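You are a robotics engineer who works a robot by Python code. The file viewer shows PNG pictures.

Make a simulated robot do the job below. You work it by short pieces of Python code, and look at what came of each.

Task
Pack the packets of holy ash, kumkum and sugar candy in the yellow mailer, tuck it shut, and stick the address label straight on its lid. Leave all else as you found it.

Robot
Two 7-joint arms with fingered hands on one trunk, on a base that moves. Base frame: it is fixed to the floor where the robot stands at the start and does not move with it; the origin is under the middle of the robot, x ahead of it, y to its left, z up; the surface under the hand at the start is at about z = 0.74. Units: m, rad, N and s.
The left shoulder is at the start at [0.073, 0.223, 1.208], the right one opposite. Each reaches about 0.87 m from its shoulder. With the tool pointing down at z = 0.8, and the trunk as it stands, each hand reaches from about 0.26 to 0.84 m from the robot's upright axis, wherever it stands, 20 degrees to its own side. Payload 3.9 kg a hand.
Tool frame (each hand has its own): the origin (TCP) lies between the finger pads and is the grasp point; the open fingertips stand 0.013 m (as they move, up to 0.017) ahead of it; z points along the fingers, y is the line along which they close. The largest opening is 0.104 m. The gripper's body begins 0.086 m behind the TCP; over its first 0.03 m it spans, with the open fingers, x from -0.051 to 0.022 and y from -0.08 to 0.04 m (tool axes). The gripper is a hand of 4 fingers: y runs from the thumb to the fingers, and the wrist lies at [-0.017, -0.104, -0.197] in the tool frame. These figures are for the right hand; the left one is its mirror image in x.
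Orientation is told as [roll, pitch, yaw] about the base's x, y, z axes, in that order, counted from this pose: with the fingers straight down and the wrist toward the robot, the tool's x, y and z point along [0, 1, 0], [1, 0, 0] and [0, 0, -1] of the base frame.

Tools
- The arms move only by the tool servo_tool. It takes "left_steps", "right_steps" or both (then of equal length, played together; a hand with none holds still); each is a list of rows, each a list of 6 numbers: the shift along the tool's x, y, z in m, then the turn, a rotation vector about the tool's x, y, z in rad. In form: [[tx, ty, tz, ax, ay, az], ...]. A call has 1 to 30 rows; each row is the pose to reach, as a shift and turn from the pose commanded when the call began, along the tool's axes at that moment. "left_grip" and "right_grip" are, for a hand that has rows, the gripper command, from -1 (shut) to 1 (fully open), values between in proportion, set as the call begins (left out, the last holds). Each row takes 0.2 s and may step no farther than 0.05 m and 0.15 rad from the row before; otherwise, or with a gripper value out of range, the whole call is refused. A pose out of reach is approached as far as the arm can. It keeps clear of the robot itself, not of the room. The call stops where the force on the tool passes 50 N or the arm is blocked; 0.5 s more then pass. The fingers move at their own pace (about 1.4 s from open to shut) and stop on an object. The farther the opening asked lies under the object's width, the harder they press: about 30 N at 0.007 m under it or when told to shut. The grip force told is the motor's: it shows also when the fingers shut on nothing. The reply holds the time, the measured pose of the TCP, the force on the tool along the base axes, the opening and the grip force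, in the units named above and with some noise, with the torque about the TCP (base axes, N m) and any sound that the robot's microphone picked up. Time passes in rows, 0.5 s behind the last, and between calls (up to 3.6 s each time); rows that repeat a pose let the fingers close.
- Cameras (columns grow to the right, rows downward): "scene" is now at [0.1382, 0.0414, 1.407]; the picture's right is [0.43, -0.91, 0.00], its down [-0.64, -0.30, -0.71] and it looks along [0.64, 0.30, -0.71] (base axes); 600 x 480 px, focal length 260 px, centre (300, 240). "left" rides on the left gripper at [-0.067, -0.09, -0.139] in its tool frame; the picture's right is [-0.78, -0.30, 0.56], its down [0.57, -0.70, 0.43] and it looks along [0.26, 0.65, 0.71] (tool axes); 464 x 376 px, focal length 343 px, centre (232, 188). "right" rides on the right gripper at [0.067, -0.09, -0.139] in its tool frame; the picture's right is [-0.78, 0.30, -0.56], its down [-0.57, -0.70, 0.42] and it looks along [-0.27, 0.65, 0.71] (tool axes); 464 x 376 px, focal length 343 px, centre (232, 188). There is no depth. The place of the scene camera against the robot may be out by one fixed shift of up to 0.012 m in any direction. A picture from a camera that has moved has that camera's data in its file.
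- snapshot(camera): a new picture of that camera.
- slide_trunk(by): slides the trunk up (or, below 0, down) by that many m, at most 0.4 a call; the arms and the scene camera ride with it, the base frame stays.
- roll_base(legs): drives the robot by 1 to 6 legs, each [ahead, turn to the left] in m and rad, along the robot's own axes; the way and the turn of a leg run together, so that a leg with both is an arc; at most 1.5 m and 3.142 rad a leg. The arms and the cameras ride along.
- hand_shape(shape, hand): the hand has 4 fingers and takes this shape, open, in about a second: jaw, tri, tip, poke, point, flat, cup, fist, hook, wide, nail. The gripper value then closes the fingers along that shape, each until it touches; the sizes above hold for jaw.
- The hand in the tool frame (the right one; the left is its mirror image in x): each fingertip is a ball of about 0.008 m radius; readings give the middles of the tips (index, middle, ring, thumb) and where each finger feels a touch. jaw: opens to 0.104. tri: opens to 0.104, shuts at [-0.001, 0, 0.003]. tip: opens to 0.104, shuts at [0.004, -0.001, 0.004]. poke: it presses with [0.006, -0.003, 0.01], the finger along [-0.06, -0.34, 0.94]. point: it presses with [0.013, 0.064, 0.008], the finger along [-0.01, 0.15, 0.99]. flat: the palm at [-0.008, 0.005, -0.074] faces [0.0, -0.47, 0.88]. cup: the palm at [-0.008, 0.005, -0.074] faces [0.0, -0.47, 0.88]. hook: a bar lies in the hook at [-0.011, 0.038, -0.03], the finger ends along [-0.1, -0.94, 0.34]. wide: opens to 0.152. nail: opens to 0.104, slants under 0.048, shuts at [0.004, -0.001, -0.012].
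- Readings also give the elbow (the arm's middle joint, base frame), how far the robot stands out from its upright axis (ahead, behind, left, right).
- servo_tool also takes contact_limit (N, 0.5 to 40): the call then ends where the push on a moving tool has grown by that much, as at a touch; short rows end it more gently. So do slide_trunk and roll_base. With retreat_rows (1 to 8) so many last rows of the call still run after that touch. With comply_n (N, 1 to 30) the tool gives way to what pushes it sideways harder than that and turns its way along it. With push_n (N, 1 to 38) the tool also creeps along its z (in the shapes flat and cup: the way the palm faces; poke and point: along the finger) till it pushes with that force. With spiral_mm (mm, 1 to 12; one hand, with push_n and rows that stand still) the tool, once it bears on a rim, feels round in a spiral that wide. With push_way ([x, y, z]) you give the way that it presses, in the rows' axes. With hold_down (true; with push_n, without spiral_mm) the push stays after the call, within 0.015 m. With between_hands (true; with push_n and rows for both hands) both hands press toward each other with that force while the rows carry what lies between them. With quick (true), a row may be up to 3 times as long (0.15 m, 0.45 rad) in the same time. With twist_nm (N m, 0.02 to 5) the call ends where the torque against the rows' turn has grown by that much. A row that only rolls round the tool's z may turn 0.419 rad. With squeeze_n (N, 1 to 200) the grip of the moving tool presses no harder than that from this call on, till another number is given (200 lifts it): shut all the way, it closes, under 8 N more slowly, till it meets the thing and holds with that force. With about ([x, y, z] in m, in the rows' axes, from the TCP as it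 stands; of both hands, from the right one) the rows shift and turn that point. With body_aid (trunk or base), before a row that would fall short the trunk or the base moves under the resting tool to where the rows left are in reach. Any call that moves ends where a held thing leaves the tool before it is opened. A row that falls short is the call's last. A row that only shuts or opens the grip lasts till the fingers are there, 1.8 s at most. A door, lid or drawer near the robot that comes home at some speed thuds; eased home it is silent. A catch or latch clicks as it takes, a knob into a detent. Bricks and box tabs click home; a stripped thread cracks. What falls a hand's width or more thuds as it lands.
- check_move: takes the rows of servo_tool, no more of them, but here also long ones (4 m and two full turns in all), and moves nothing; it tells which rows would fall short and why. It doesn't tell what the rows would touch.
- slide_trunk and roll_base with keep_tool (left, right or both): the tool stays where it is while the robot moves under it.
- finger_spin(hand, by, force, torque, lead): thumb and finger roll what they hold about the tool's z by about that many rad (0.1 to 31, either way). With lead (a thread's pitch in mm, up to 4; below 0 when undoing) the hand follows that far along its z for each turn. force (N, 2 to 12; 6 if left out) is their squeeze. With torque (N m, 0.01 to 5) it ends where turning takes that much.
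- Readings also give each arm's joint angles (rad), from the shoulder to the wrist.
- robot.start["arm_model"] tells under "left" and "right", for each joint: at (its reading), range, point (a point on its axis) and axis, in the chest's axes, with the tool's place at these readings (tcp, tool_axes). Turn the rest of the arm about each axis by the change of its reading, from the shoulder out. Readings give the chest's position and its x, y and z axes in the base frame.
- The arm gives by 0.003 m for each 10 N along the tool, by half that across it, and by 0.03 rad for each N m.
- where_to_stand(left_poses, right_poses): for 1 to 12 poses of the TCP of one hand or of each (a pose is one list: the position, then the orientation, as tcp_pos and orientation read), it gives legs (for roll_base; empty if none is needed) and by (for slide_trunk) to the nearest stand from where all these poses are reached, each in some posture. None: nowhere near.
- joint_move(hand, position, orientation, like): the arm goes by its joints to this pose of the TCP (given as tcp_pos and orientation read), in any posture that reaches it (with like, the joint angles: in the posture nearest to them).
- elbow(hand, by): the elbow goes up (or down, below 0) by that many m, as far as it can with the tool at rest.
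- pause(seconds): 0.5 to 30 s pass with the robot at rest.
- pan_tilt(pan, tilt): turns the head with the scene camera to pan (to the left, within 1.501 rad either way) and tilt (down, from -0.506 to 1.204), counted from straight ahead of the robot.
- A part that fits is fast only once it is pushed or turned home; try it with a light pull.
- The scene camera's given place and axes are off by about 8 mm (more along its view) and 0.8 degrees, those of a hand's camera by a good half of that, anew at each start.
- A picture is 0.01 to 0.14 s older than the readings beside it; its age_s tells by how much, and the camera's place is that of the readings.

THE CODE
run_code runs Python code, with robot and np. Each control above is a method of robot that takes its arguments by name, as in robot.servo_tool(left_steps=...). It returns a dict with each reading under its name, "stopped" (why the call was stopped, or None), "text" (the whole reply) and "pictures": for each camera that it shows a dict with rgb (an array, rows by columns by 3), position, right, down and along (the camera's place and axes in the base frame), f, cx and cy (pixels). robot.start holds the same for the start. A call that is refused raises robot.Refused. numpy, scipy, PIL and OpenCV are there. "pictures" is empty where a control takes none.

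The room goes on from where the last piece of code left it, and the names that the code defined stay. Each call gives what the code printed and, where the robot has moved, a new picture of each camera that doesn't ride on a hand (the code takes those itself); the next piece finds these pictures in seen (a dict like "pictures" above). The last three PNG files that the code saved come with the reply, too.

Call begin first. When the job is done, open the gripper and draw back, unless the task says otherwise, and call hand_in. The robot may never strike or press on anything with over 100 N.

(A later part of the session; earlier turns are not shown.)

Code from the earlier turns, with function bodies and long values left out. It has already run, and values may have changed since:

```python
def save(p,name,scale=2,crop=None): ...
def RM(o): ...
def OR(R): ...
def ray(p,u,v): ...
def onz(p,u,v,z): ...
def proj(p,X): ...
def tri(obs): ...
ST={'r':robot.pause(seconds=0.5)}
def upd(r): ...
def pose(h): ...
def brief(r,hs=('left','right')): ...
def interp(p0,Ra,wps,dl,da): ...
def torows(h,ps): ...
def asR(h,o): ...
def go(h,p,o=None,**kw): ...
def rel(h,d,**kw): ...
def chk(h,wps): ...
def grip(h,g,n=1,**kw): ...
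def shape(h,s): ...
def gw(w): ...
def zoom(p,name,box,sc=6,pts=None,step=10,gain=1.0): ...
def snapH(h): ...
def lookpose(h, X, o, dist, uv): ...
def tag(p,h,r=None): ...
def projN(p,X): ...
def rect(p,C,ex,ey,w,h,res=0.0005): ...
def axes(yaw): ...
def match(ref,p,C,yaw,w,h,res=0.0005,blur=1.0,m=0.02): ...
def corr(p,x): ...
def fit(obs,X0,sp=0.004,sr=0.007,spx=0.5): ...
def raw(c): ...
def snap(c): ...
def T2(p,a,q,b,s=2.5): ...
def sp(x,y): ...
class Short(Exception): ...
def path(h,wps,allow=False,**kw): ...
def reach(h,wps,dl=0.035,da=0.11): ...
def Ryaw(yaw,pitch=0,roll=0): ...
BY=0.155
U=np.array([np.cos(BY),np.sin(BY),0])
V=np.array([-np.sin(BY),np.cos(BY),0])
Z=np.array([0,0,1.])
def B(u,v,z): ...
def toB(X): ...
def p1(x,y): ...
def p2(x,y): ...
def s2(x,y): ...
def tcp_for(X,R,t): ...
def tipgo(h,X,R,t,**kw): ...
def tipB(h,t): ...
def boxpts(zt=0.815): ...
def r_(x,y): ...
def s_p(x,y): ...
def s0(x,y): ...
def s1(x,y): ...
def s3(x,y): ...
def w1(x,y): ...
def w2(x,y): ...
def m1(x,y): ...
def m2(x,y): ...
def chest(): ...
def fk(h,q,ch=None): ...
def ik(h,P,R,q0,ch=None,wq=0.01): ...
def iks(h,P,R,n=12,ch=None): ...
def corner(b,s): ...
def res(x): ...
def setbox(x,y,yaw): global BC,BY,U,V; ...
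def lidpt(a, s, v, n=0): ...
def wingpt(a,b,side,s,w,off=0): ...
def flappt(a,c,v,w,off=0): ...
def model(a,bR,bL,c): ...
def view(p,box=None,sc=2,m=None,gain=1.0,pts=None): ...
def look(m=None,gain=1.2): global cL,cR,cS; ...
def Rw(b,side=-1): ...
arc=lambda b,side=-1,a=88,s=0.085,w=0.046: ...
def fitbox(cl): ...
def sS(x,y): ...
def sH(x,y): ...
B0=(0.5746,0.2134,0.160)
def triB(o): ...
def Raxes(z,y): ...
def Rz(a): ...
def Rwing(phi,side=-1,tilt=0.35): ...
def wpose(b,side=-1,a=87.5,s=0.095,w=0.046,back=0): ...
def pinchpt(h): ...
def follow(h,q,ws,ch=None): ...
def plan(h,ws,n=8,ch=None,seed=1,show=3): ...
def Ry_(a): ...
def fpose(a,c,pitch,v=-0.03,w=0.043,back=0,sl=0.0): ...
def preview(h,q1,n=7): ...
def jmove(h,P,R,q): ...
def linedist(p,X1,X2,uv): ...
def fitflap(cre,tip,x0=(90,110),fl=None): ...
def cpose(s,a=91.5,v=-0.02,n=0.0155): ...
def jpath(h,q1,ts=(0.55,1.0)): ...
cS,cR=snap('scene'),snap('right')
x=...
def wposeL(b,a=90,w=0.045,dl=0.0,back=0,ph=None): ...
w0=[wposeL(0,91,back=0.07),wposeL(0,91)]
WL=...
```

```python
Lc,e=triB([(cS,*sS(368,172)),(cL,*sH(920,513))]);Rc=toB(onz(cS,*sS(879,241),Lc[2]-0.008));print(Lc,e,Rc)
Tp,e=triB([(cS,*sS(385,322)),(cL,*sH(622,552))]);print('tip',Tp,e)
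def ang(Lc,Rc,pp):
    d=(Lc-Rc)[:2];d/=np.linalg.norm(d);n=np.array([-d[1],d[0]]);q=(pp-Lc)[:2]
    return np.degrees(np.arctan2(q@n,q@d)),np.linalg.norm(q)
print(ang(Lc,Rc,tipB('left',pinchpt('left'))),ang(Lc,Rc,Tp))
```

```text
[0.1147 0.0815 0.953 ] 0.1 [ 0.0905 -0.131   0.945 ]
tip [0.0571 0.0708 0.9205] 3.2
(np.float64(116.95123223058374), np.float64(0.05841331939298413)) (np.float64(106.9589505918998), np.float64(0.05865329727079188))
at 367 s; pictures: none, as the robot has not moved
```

```python
ppL=pinchpt('left')
for (u,v,ph) in [(0.058,0.05,102),(0.058,0.04,99)]:
    R=Rwing(ph,1);w=[(tcp_for(B(u,v,0.908),R,ppL),R)]
    if not reach('left',w): break
    r=path('left',w,dl=0.004,da=0.04,hold=3)
    if np.linalg.norm(r['left_contact_force'])>8: break
look()
```

```text
left every row is in reach
left p [0.6318 0.2737 0.9067] o [-1.218 -0.009  1.91 ] F [0.5, 3.8, 1.2] w 0.004 ff 11.6
  t 368.7 stopped None ["left joints allow a turn about the tool's z of: [3.142, -0.524]", 'left_touch: [[-0.0083, 0.0044, 0.0038], -, -, [-0.0001, 0.0, 0.0004]]', 'right_touch: [[0.0076, 0.0011, 0.0029], [-0.0093, -0.0033, 0.0036], [-0.0275, -0.0065, -0.0011], [0.0006, -0.0113, 0.0032]]']
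left every row is in reach
left p [0.6331 0.265  0.9052] o [-1.223  0.003  1.863] F [1.0, 5.8, 2.6] w 0.0042 ff 12.1
  t 370.2 stopped None ["left joints allow a turn about the tool's z of: [3.142, -0.698]", 'left_touch: [[-0.0084, 0.005, 0.0048], -, -, [0.0002, 0.0003, 0.0007]]', 'right_touch: [[0.0079, 0.0007, 0.0035], [-0.0101, -0.003, 0.0036], [-0.0286, -0.0074, -0.002], [0.0001, -0.0114, 0.0028]]']
at 370 s; pictures: scene, s.png, l.png, r.png
```

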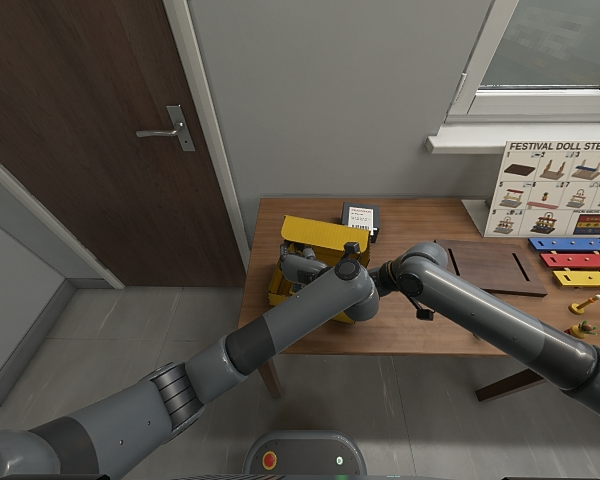

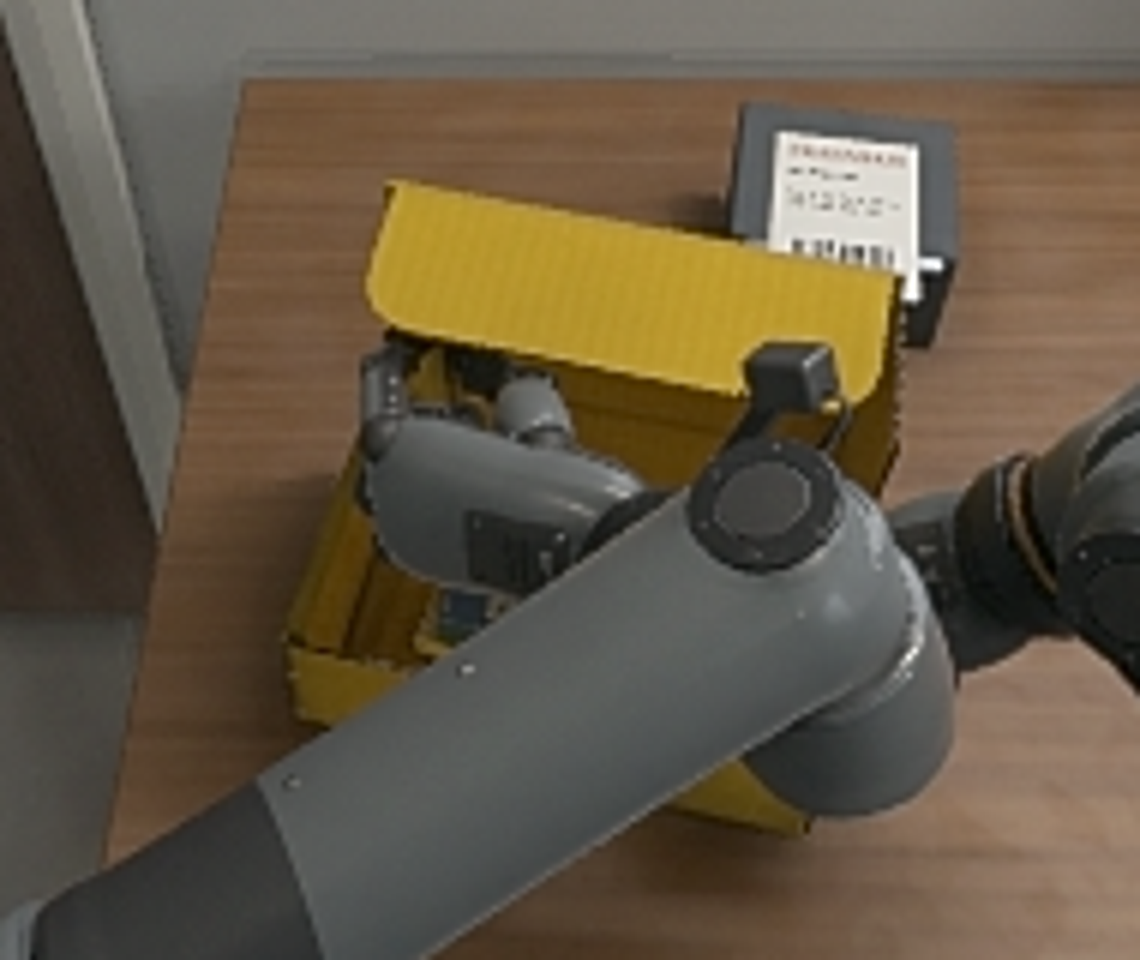

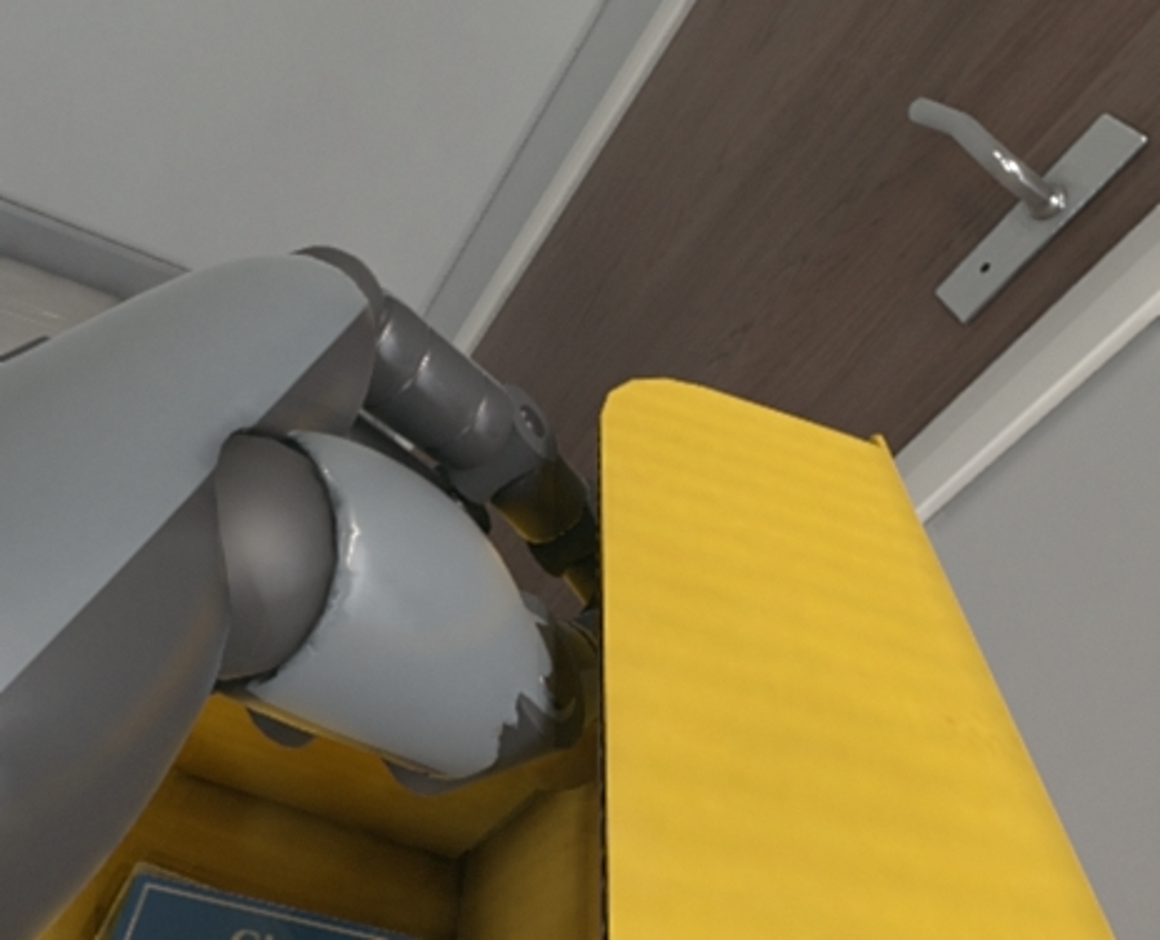

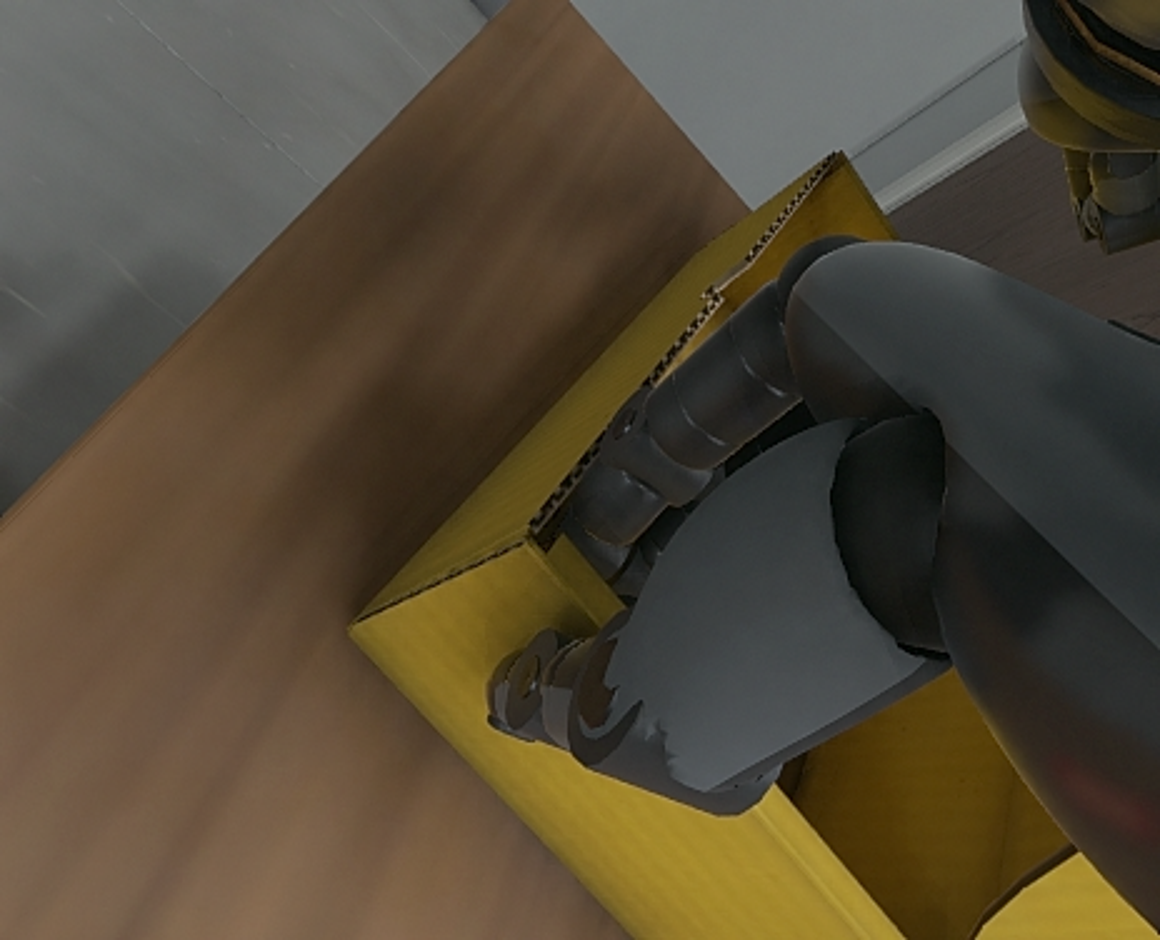

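```python
path('left',[WL[8],WL[7],WL[6],WL[5]],dl=0.008,da=0.07,hold=2)
grip('left',gw(0.04),3)
P,R=pose('left');go('left',P-0.06*R[:,2],R,dl=0.015)
P,R=wposeL(35,back=0.10);w=[(P+0.02*Z,R)]
if reach('left',w): path('left',w,hold=2)
print(ST['r']['left_joint angles'])
look((90,83,85,94))
```

```text
left p [0.6005 0.3209 0.9035] o [-1.22   0.005  1.457] F [0.7, 1.2, 0.9] w 0.0028 ff 12.0
  t 373.2 stopped None ["left joints allow a turn about the tool's z of: [4.189, -1.222]", 'left_touch: [[-0.0074, 0.0036, 0.0041], -, -, [-0.0002, 0.0007, 0.0014]]', 'right_touch: [[0.0069, 0.0, 0.0032], [-0.0108, -0.0024, 0.0041], [-0.0287, -0.0028, -0.0002], [-0.002, -0.011, 0.0039]]']
left p [0.6003 0.3207 0.9033] o [-1.217  0.005  1.457] F [0.0, 0.3, 0.1] w 0.0409 ff 0.0
  t 375.2 stopped None ["left joints allow a turn about the tool's z of: [4.189, -1.222]", 'right_touch: [[0.0068, 0.0001, 0.0026], [-0.0109, -0.0019, 0.0041], [-0.0292, -0.0029, 0.0004], [-0.0013, -0.0111, 0.0029]]']
left p [0.544  0.3281 0.9252] o [-1.217  0.005  1.457] F [0.0, -0.5, -1.3] w 0.0409 ff 0.1
  t 376.6 stopped None ["left joints allow a turn about the tool's z of: [4.014, -1.222]", 'right_touch: [[0.0071, 0.0, 0.0029], [-0.012, -0.0031, 0.0044], [-0.029, -0.0031, 0.0005], [-0.0005, -0.0111, 0.0034]]']
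left every row is in reach
left p [0.5506 0.4355 0.9608] o [-1.223 -0.004  0.728] F [0.3, 0.5, -0.3] w 0.0409 ff 0.1
  t 378.5 stopped None ["left joints allow a turn about the tool's z of: [0.349, 0.0]", 'right_touch: [[0.0079, -0.0002, 0.0036], [-0.0113, -0.0027, 0.0032], [-0.0284, -0.0027, -0.0008], [-0.0002, -0.0111, 0.0026]]']
[-0.112, 1.539, -0.37, 2.358, 2.77, 0.463, -0.077]
at 379 s; pictures: scene, s.png, l.png, r.png
```

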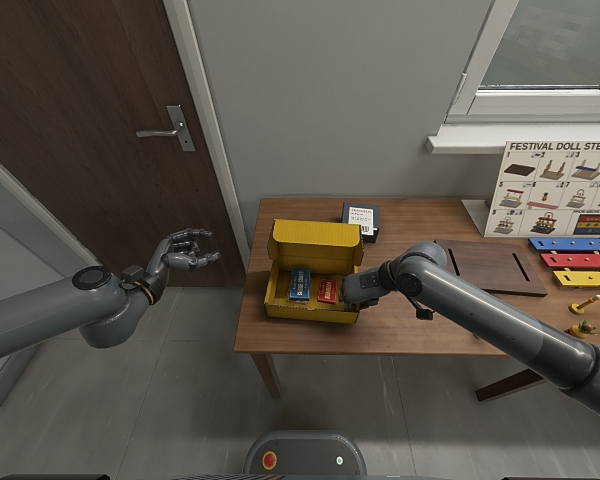

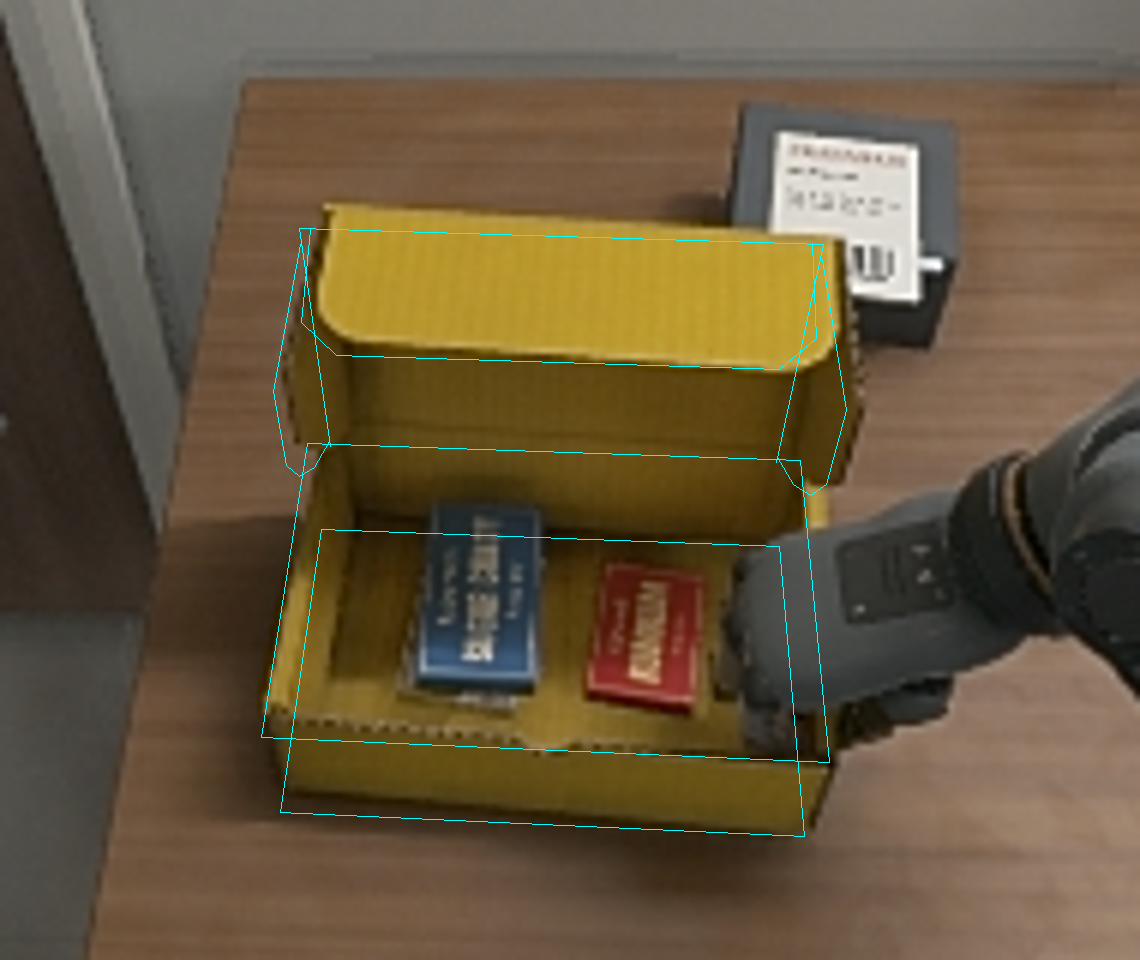

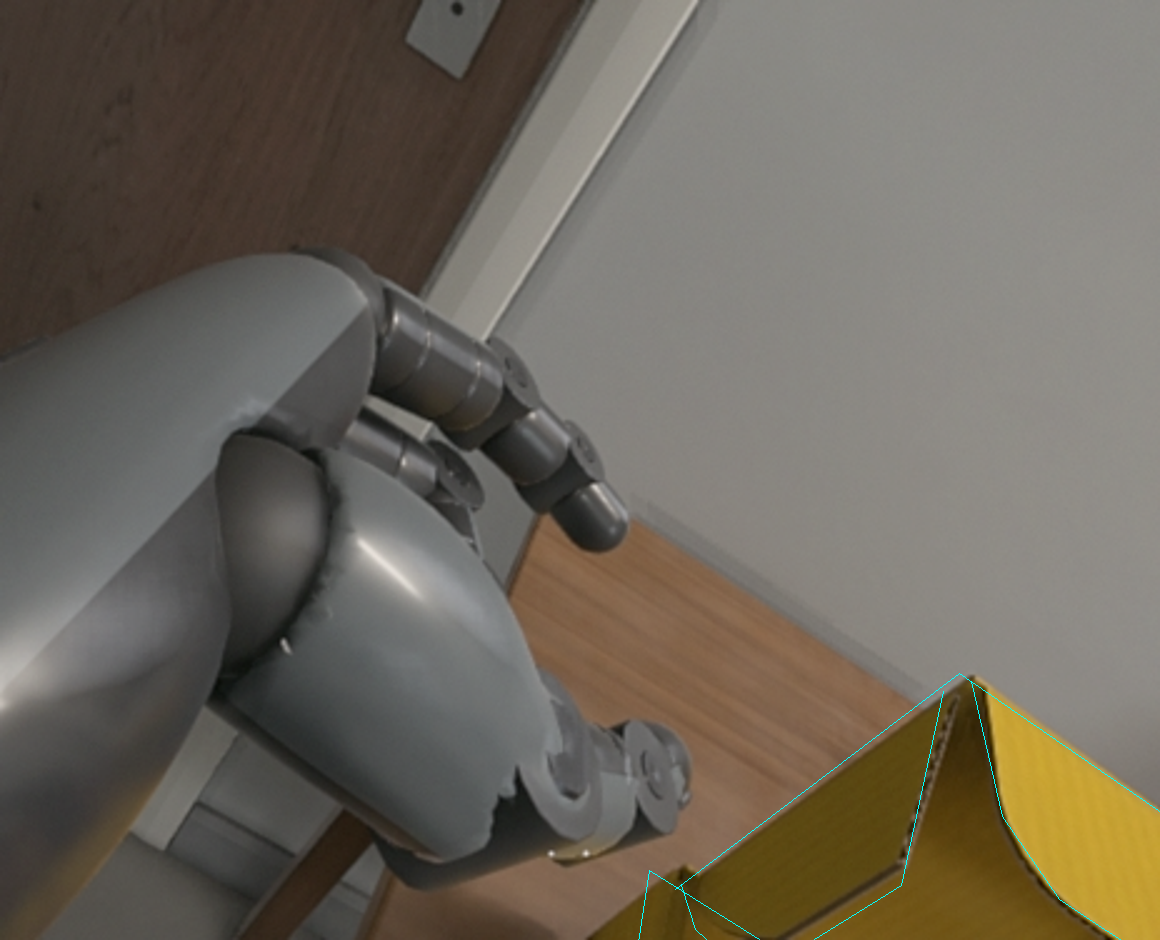

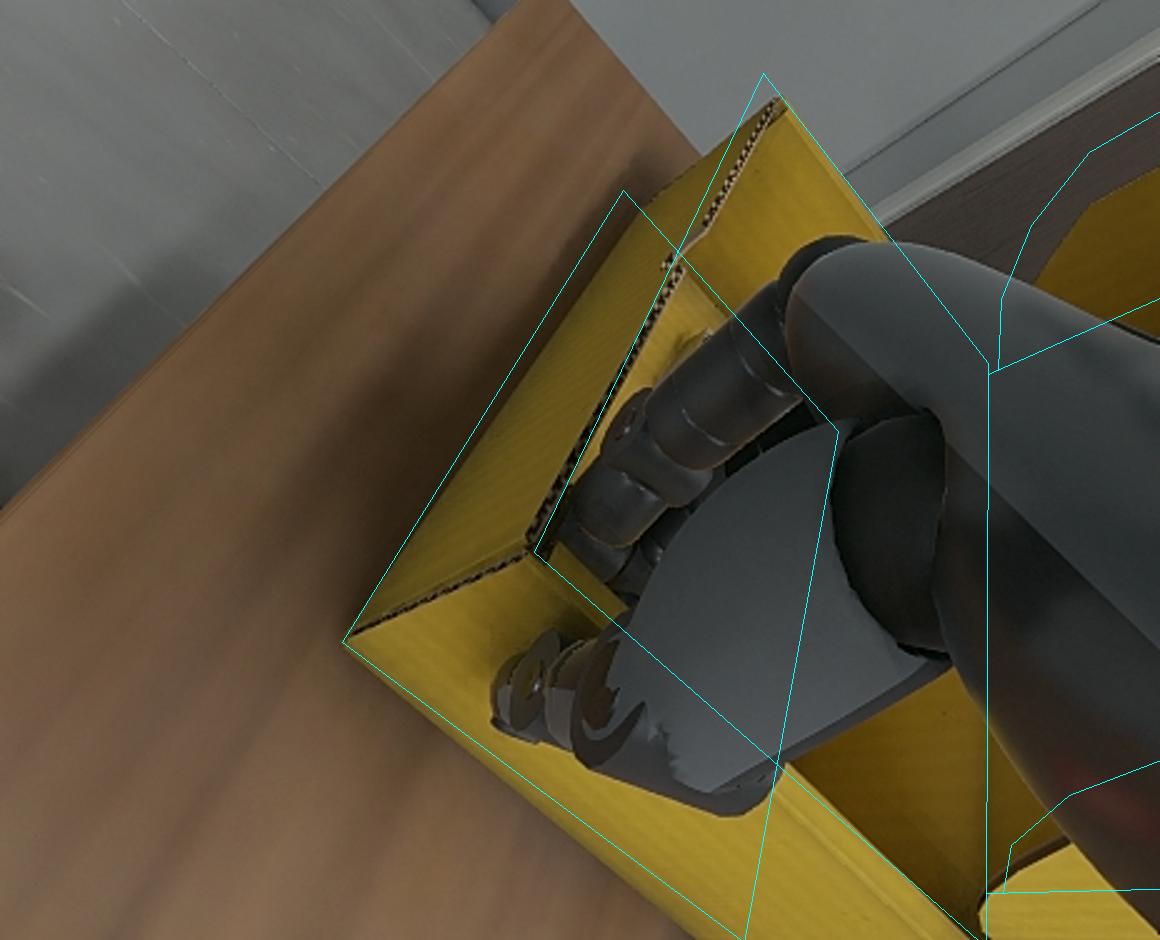

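```python
setbox(0.5905,0.2135,0.082)
P,R=pose('right');g=toB(P);dy=0.160-BY+0.01
setbox(*B0)
go('right',B(*g[:2],0.7955),Rz(dy)@R,dl=0.004,da=0.02,hold=2)
grip('right',gw(0.04),3)
P,R=pose('right');go('right',P+0.06*Z-0.015*U,R,dl=0.015)
go('right',B(-0.05,-0.22,0.91),Ryaw(BY+1.25,-0.3))
shape('right','tip')
def lowpose(a,side,out=0,s_i=0.130,vT=0.107,back=0):
    T=lidpt(a,0.100,side*(vT+out),0.040);I=lidpt(a,s_i,side*(vT-0.047+out),-0.0108)
    y=(I-T);D=np.linalg.norm(y);y/=D
    z=-side*V;z=z-y*(z@y);R=Raxes(z,y)
    mid=np.array([-side*0.005,0,0.003])
    return ((T+I)/2-R@mid+back*(np.sin(np.radians(a))*U+np.cos(np.radians(a))*Z),R)
AS=[91,80,70,60,50,40,32,26]
print(ST['r']['right_joint angles'])
for h,sd in(('right',-1),('left',1)):
    w=[lowpose(91,sd,out=0.07)]+[lowpose(a,sd) for a in AS]
    reach(h,w);o=plan(h,w,n=4,show=2)
look((90,83,83,94))
```

```text
right p [0.5406 0.0954 0.7967] o [-0.116  0.001  1.81 ] F [-0.2, 0.1, 1.1] w 0.0002 ff 24.3
  t 380.0 stopped None ["right joints allow a turn about the tool's z of: [2.094, -3.84]", 'right_touch: [[0.0079, 0.0015, 0.0027], [-0.0097, -0.0018, 0.005], [-0.0292, -0.005, -0.0008], [0.0003, -0.011, 0.0031]]']
right p [0.5404 0.0957 0.797 ] o [-0.116  0.001  1.811] F [-0.6, -0.3, 0.0] w 0.0407 ff 0.0
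  t 382.1 stopped None ["right joints allow a turn about the tool's z of: [2.094, -3.84]"]
right p [0.5265 0.0917 0.8552] o [-0.116  0.001  1.811] F [-0.7, 0.1, 0.1] w 0.0403 ff 0.0
  t 383.6 stopped None ["right joints allow a turn about the tool's z of: [2.618, -3.84]"]
right p [ 0.5613 -0.0108  0.9104] o [-0.004 -0.307  1.411] F [0.4, 0.2, 0.3] w 0.0403 ff 0.0
  t 385.0 stopped None ["right joints allow a turn about the tool's z of: [2.443, -2.793]"]
right tip [[0.0121, 0.0581, 0.0026], [-0.0116, -0.0024, -0.042], [-0.0297, -0.0071, -0.0492], [0.0002, -0.0589, 0.0004]] 0.0958
[-0.185, 1.19, 0.007, 2.175, 1.888, -0.972, -0.953]
right every row is in reach
  seed 3 margin 0.53 jump 0.20 [ 0.94  0.9  -1.65  0.89  0.28  1.48  1.89] [ 0.57  1.09 -1.33  1.51  0.03  1.06  0.66] elb [-0.19 -0.38  1.11] [-0.28 -0.44  1.09]
  seed 2 margin 0.52 jump 0.19 [ 0.82  0.86 -1.37  0.84  0.06  1.48  1.99] [ 0.39  1.   -1.04  1.45 -0.22  1.1   0.83] elb [-0.2  -0.38  1.09] [-0.3  -0.43  1.05]
left every row is in reach
  seed 3 margin 0.59 jump 0.20 [ 0.96  0.86 -1.65  0.93  0.27  1.42  1.89] [ 0.59  1.03 -1.33  1.51  0.    1.01  0.69] elb [-0.19  0.4   1.11] [-0.27  0.46  1.08]
  seed 2 margin 0.58 jump 0.18 [ 0.84  0.82 -1.38  0.87  0.05  1.42  1.99] [ 0.42  0.93 -1.06  1.45 -0.25  1.05  0.85] elb [-0.2   0.4   1.08] [-0.3   0.45  1.04]
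at 390 s; pictures: scene, s.png, l.png, r.png
```

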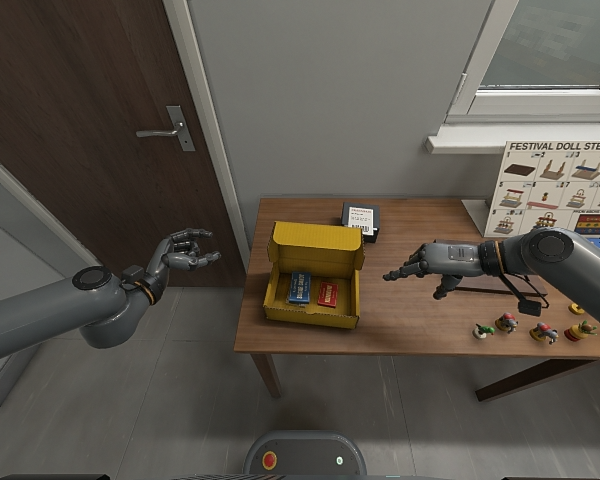

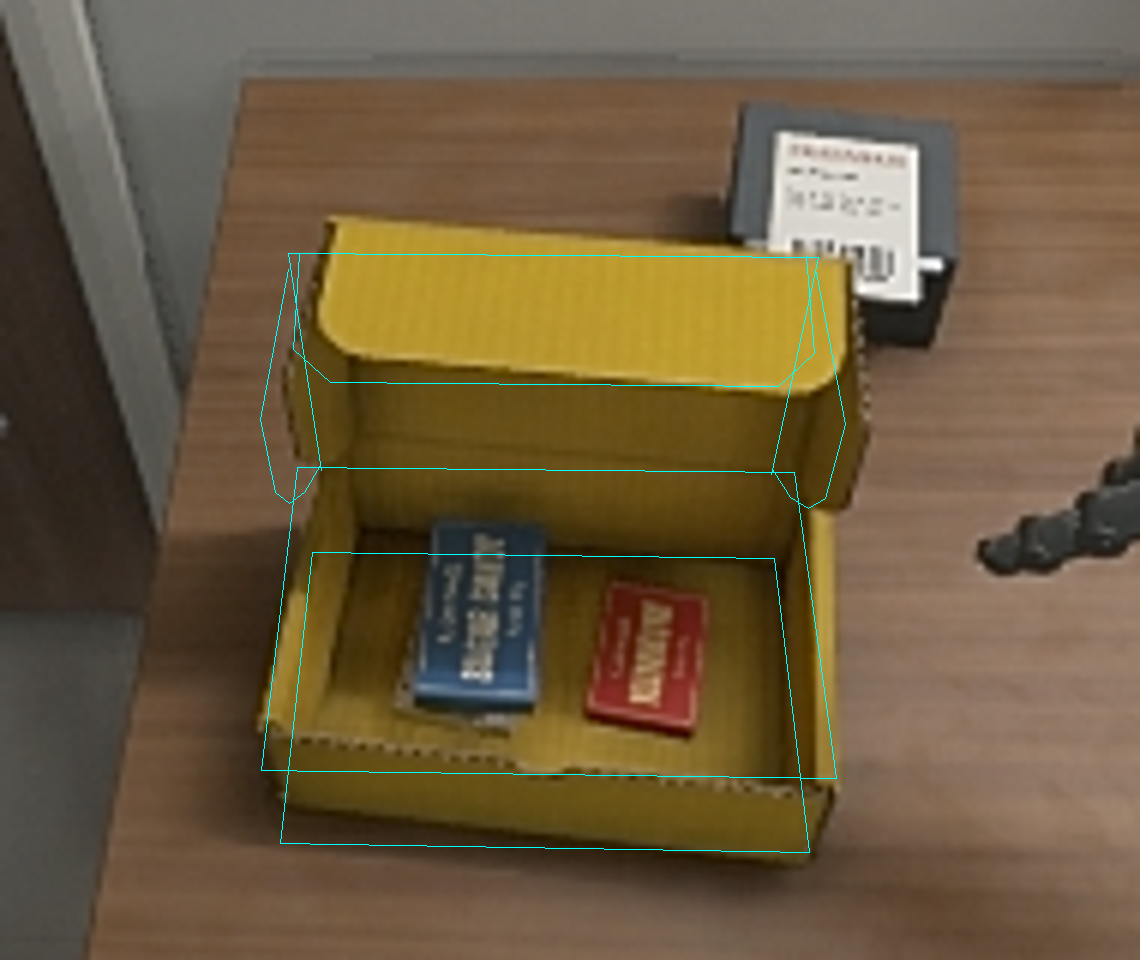

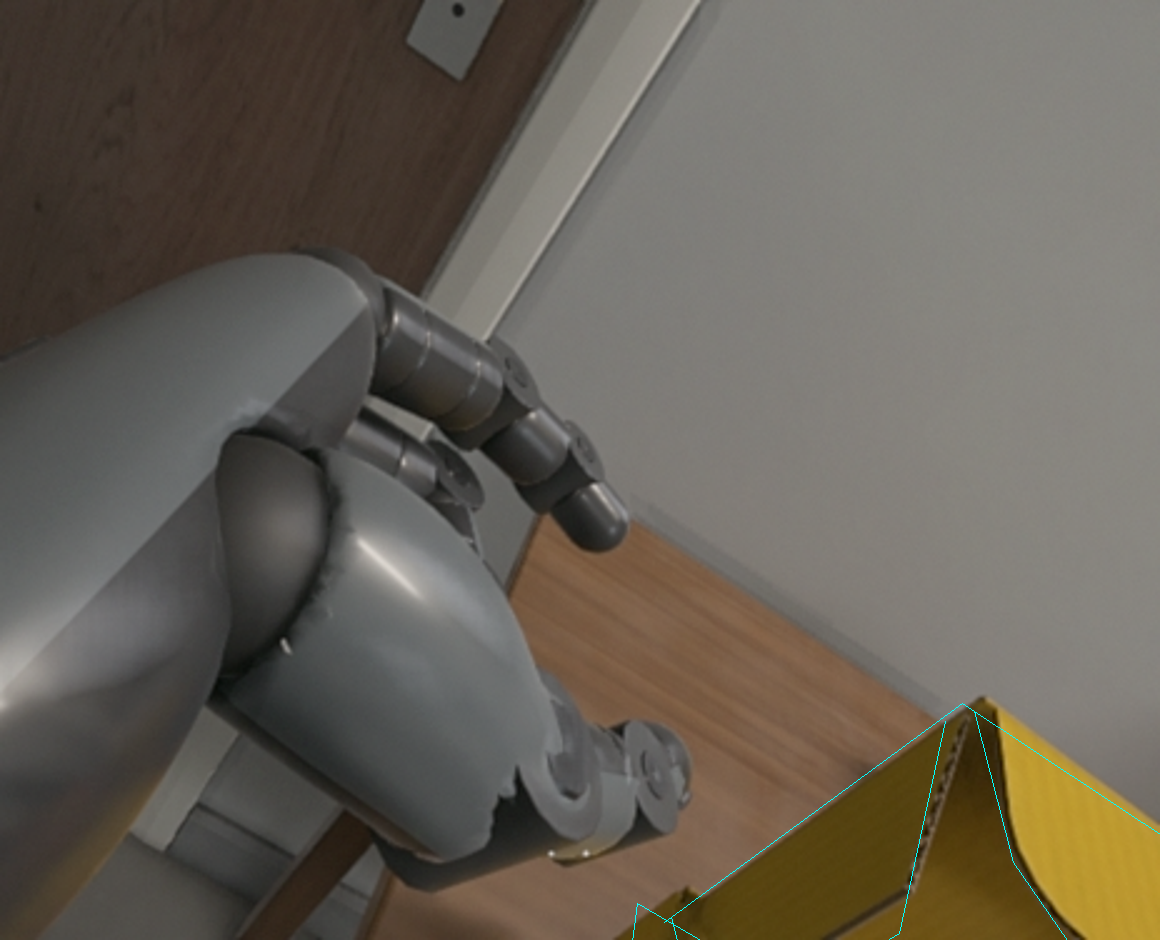

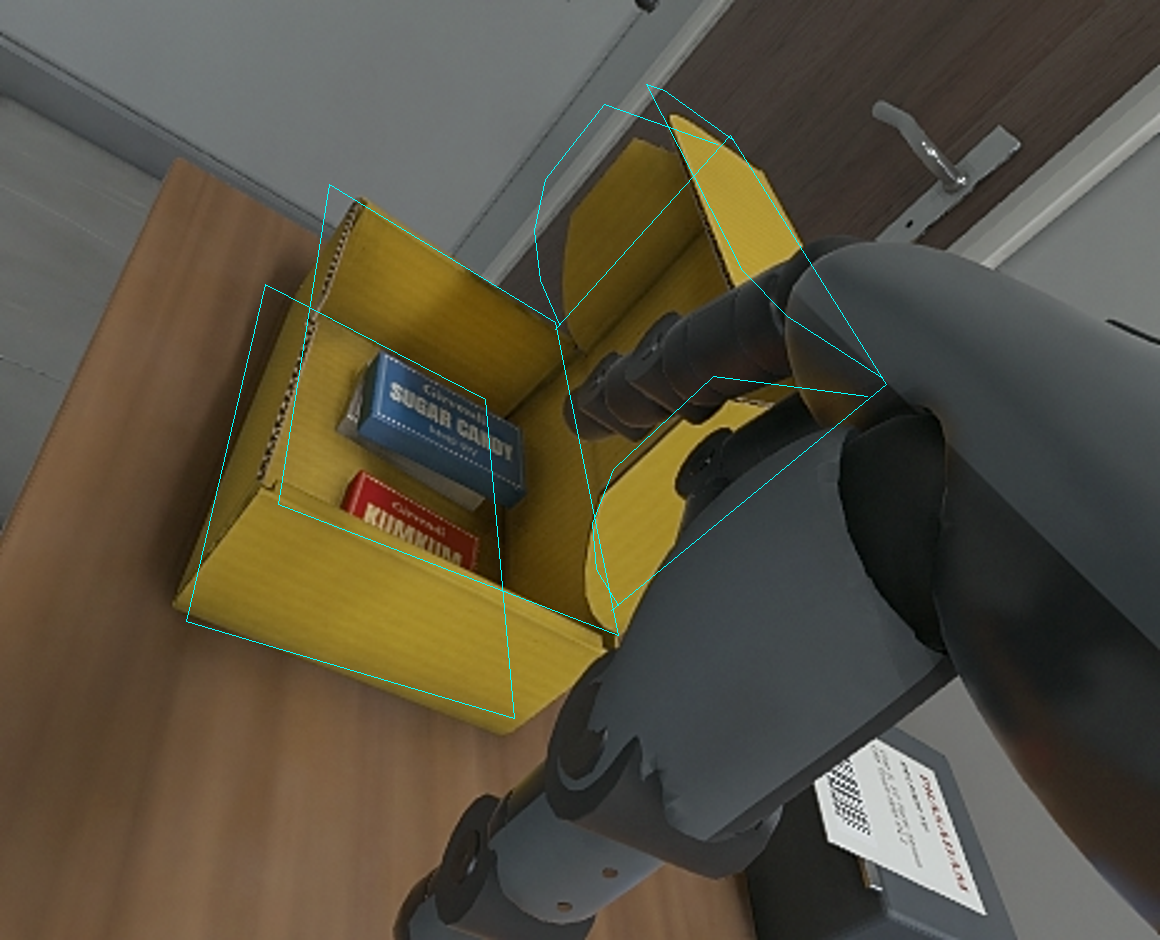

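```python
x=fitbox([(cS,(-1,1,1),sS(255,728)),(cS,(-1,-1,1),sS(838,790)),(cS,(-1,-1,0),sS(811,865)),(cS,(-1,1,0),sS(278,808)),(cR,(-1,-1,1),sH(259,488)),(cR,(-1,-1,0),sH(173,606)),(cR,(-1,1,1),sH(361,196)),(cR,(1,-1,0),sH(506,736)),(cR,(1,-1,1),sH(622,654)),(cL,(1,1,1),sH(684,888))])
setbox(*x)
ok=True
W={}
for h,sd in(('right',-1),('left',1)):
    W[h]=[lowpose(91,sd,out=0.11,back=0.01)]+[lowpose(91,sd,out=0.06,back=0.01)]+[lowpose(a,sd) for a in AS]
    ok&=reach(h,W[h])
if ok:
    for h in W: r=path(h,W[h][:2],grip=gw(0.06),hold=2);print(r[h+'_joint angles'],r[h+'_fingertips'])
look((91,83,83,94))
```

```text
[0.5806 0.2085 0.0574] [ 1.4  0.5 -1.1  0.6 -1.   0.2  0.7 -0.4  1.   1.2 -1.   1.6 -0.5  2.2
 -0.7  1.6 -4.6  1.2 -4.4 -2.3]
right every row is in reach
left left hand would fall short: row 6 (row 6: the arm is stretched; short by 0.003 m and 0.052 rad; another posture of the arm reaches the last pose; with body_aid the robot looks for a place from which the rows are in reach)
at 393 s; pictures: scene, s.png, l.png, r.png
```

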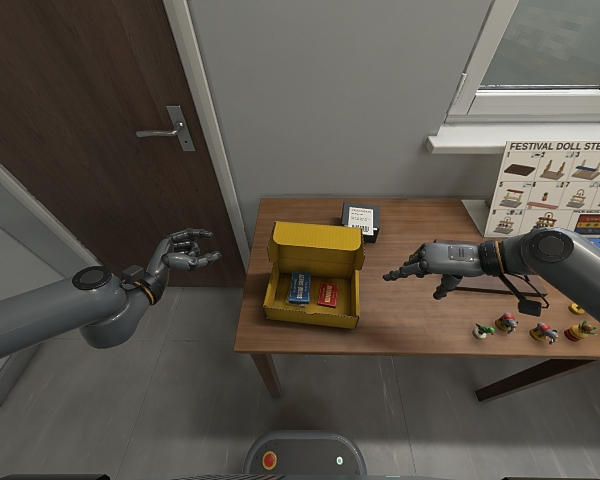

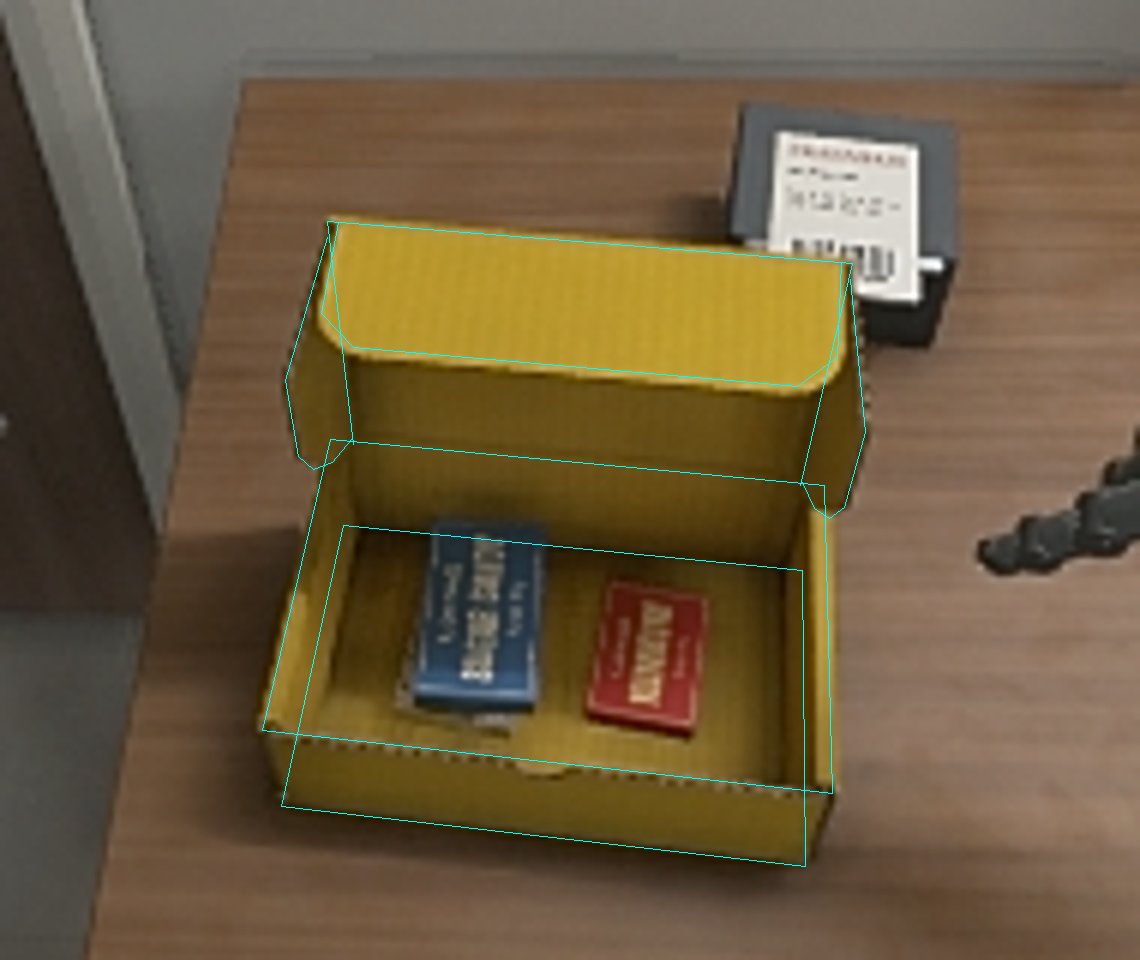

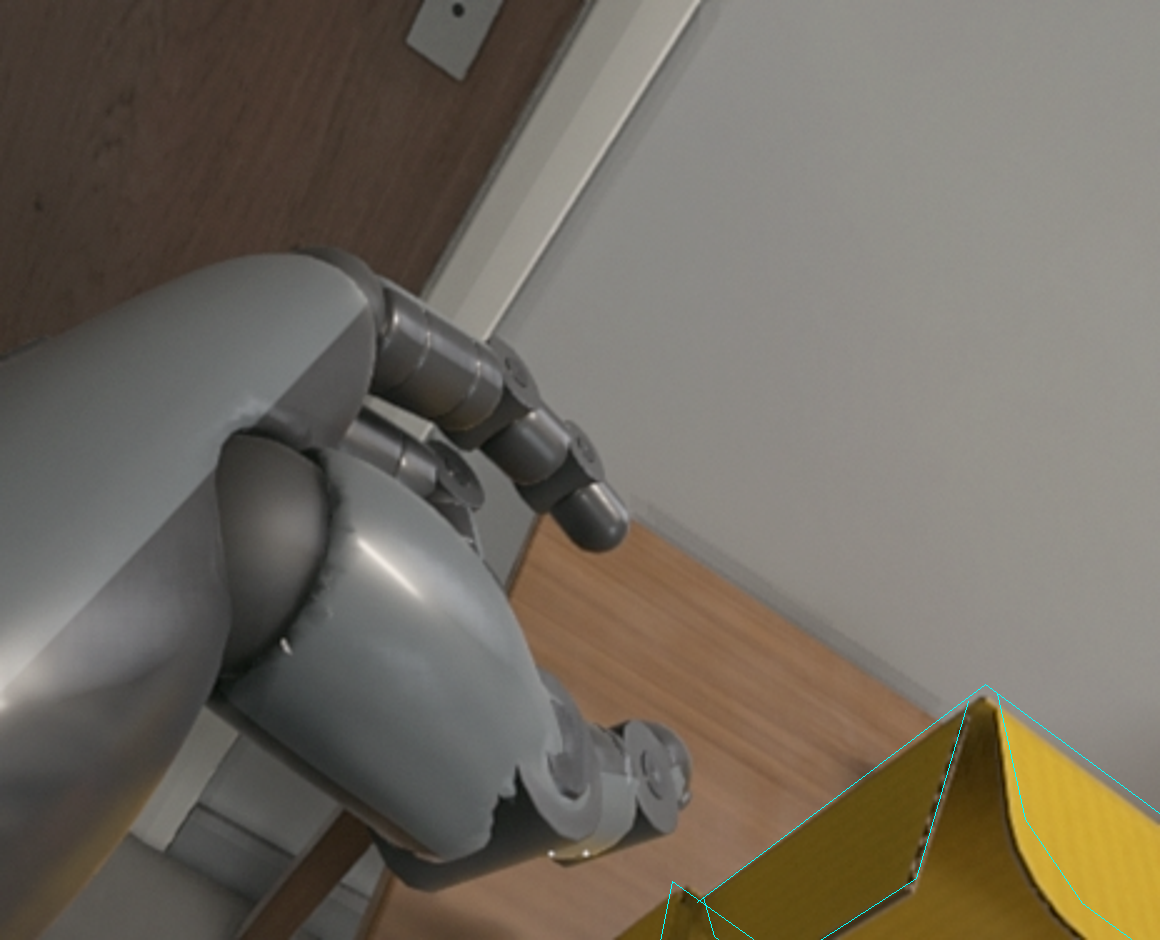

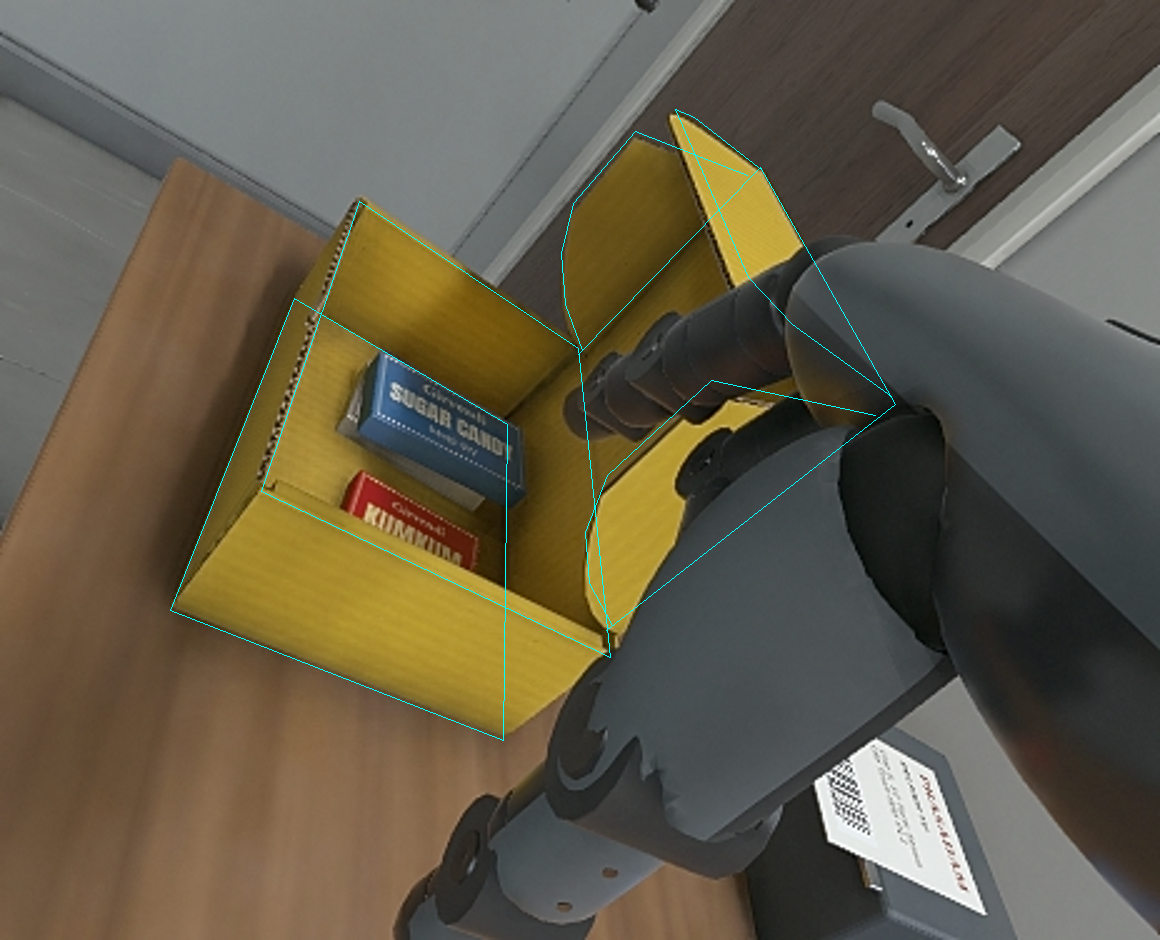

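```python
PL,RL_=B(0.02,0.30,0.98),Ryaw(BY-1.2,-0.4)
qL,e,mg=ik('left',PL,RL_,np.array([0.1,0.5,0.2,1.9,1.3,-1.4,-0.8]));print(qL,e,mg);preview('left',qL)
```

```text
[ 0.3319  0.5931  0.2556  1.7284  1.585  -1.6915 -0.9562] 8.971435543665322e-05 0.31558288377966237
  tcp [-0.02  0.23  0.96] elb [-0.47  0.49  1.18] wr [-0.22  0.31  1.01]
  tcp [0.02 0.19 1.02] elb [-0.46  0.48  1.14] wr [-0.16  0.33  1.04]
  tcp [0.03 0.18 1.05] elb [-0.44  0.47  1.1 ] wr [-0.11  0.35  1.07]
  tcp [0.03 0.19 1.06] elb [-0.42  0.45  1.07] wr [-0.08  0.38  1.1 ]
  tcp [0.04 0.22 1.05] elb [-0.4   0.43  1.04] wr [-0.05  0.41  1.12]
  tcp [0.04 0.26 1.02] elb [-0.37  0.4   1.01] wr [-0.04  0.44  1.13]
  tcp [0.02 0.3  0.98] elb [-0.34  0.37  1.  ] wr [-0.03  0.47  1.12]
at 393 s; pictures: none, as the robot has not moved
```

```python
jpath('left',qL,ts=(1.0,))
r=upd(robot.roll_base(legs=[[0.0,-0.09],[0.03,0]]));brief(r);print(r['robot x, y, heading'])
ok=True
for h in W: ok&=reach(h,W[h])
if ok:
    for h in W: r=path(h,W[h][:2],grip=gw(0.06),hold=2);print(r[h+'_joint angles'],r[h+'_fingertips'])
SBOX=(205,190,395,350)
look((91,83,83,94))
```

```text
left p [0.583  0.5098 0.9809] o [-0.001 -0.4   -1.144] F [0.0, 0.4, -0.3] w 0.0409 ff 0.1
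  t 397.5 stopped None []
[0.311, 0.698, 0.185, 1.728, 1.681, -1.6, -0.96]
left p [0.6426 0.4648 0.9807] o [-0.001 -0.4   -1.233] F [0.9, 0.5, 0.6] w 0.0409 ff 0.1
right p [ 0.5742 -0.0497  0.9111] o [-0.004 -0.307  1.323] F [-1.2, 0.3, -0.1] w 0.0973 ff 0.1
  t 399.5 stopped None []
[0.1241, 0.153, 0.085]
right every row is in reach
left every row is in reach
right p [0.6642 0.0686 0.925 ] o [ 1.228 -0.399  0.796] F [0.2, -0.5, -0.1] w 0.0601 ff 0.0
  t 402.8 stopped None ["right joints allow a turn about the tool's z of: [2.967, -0.698]"]
[0.489, 0.667, -0.326, 1.218, 2.323, -1.407, -0.529] [[0.0103, 0.0368, 0.0051], [-0.0112, -0.0027, -0.0466], [-0.0296, -0.0081, -0.054], [0.0006, -0.0389, 0.0024]]
left p [0.6471 0.3582 0.9267] o [-1.232 -0.395 -0.688] F [-0.2, 0.2, -0.7] w 0.0586 ff 0.1
  t 406.0 stopped None ["left joints allow a turn about the tool's z of: [0.349, -2.793]"]
[0.513, 0.44, 0.07, 1.079, 1.955, -1.735, -0.447] [[-0.0096, 0.0372, 0.0046], [0.0106, -0.0038, -0.0464], [0.03, -0.0071, -0.0548], [0.0007, -0.0397, 0.0016]]
at 406 s; pictures: scene, s.png, l.png, r.png
```

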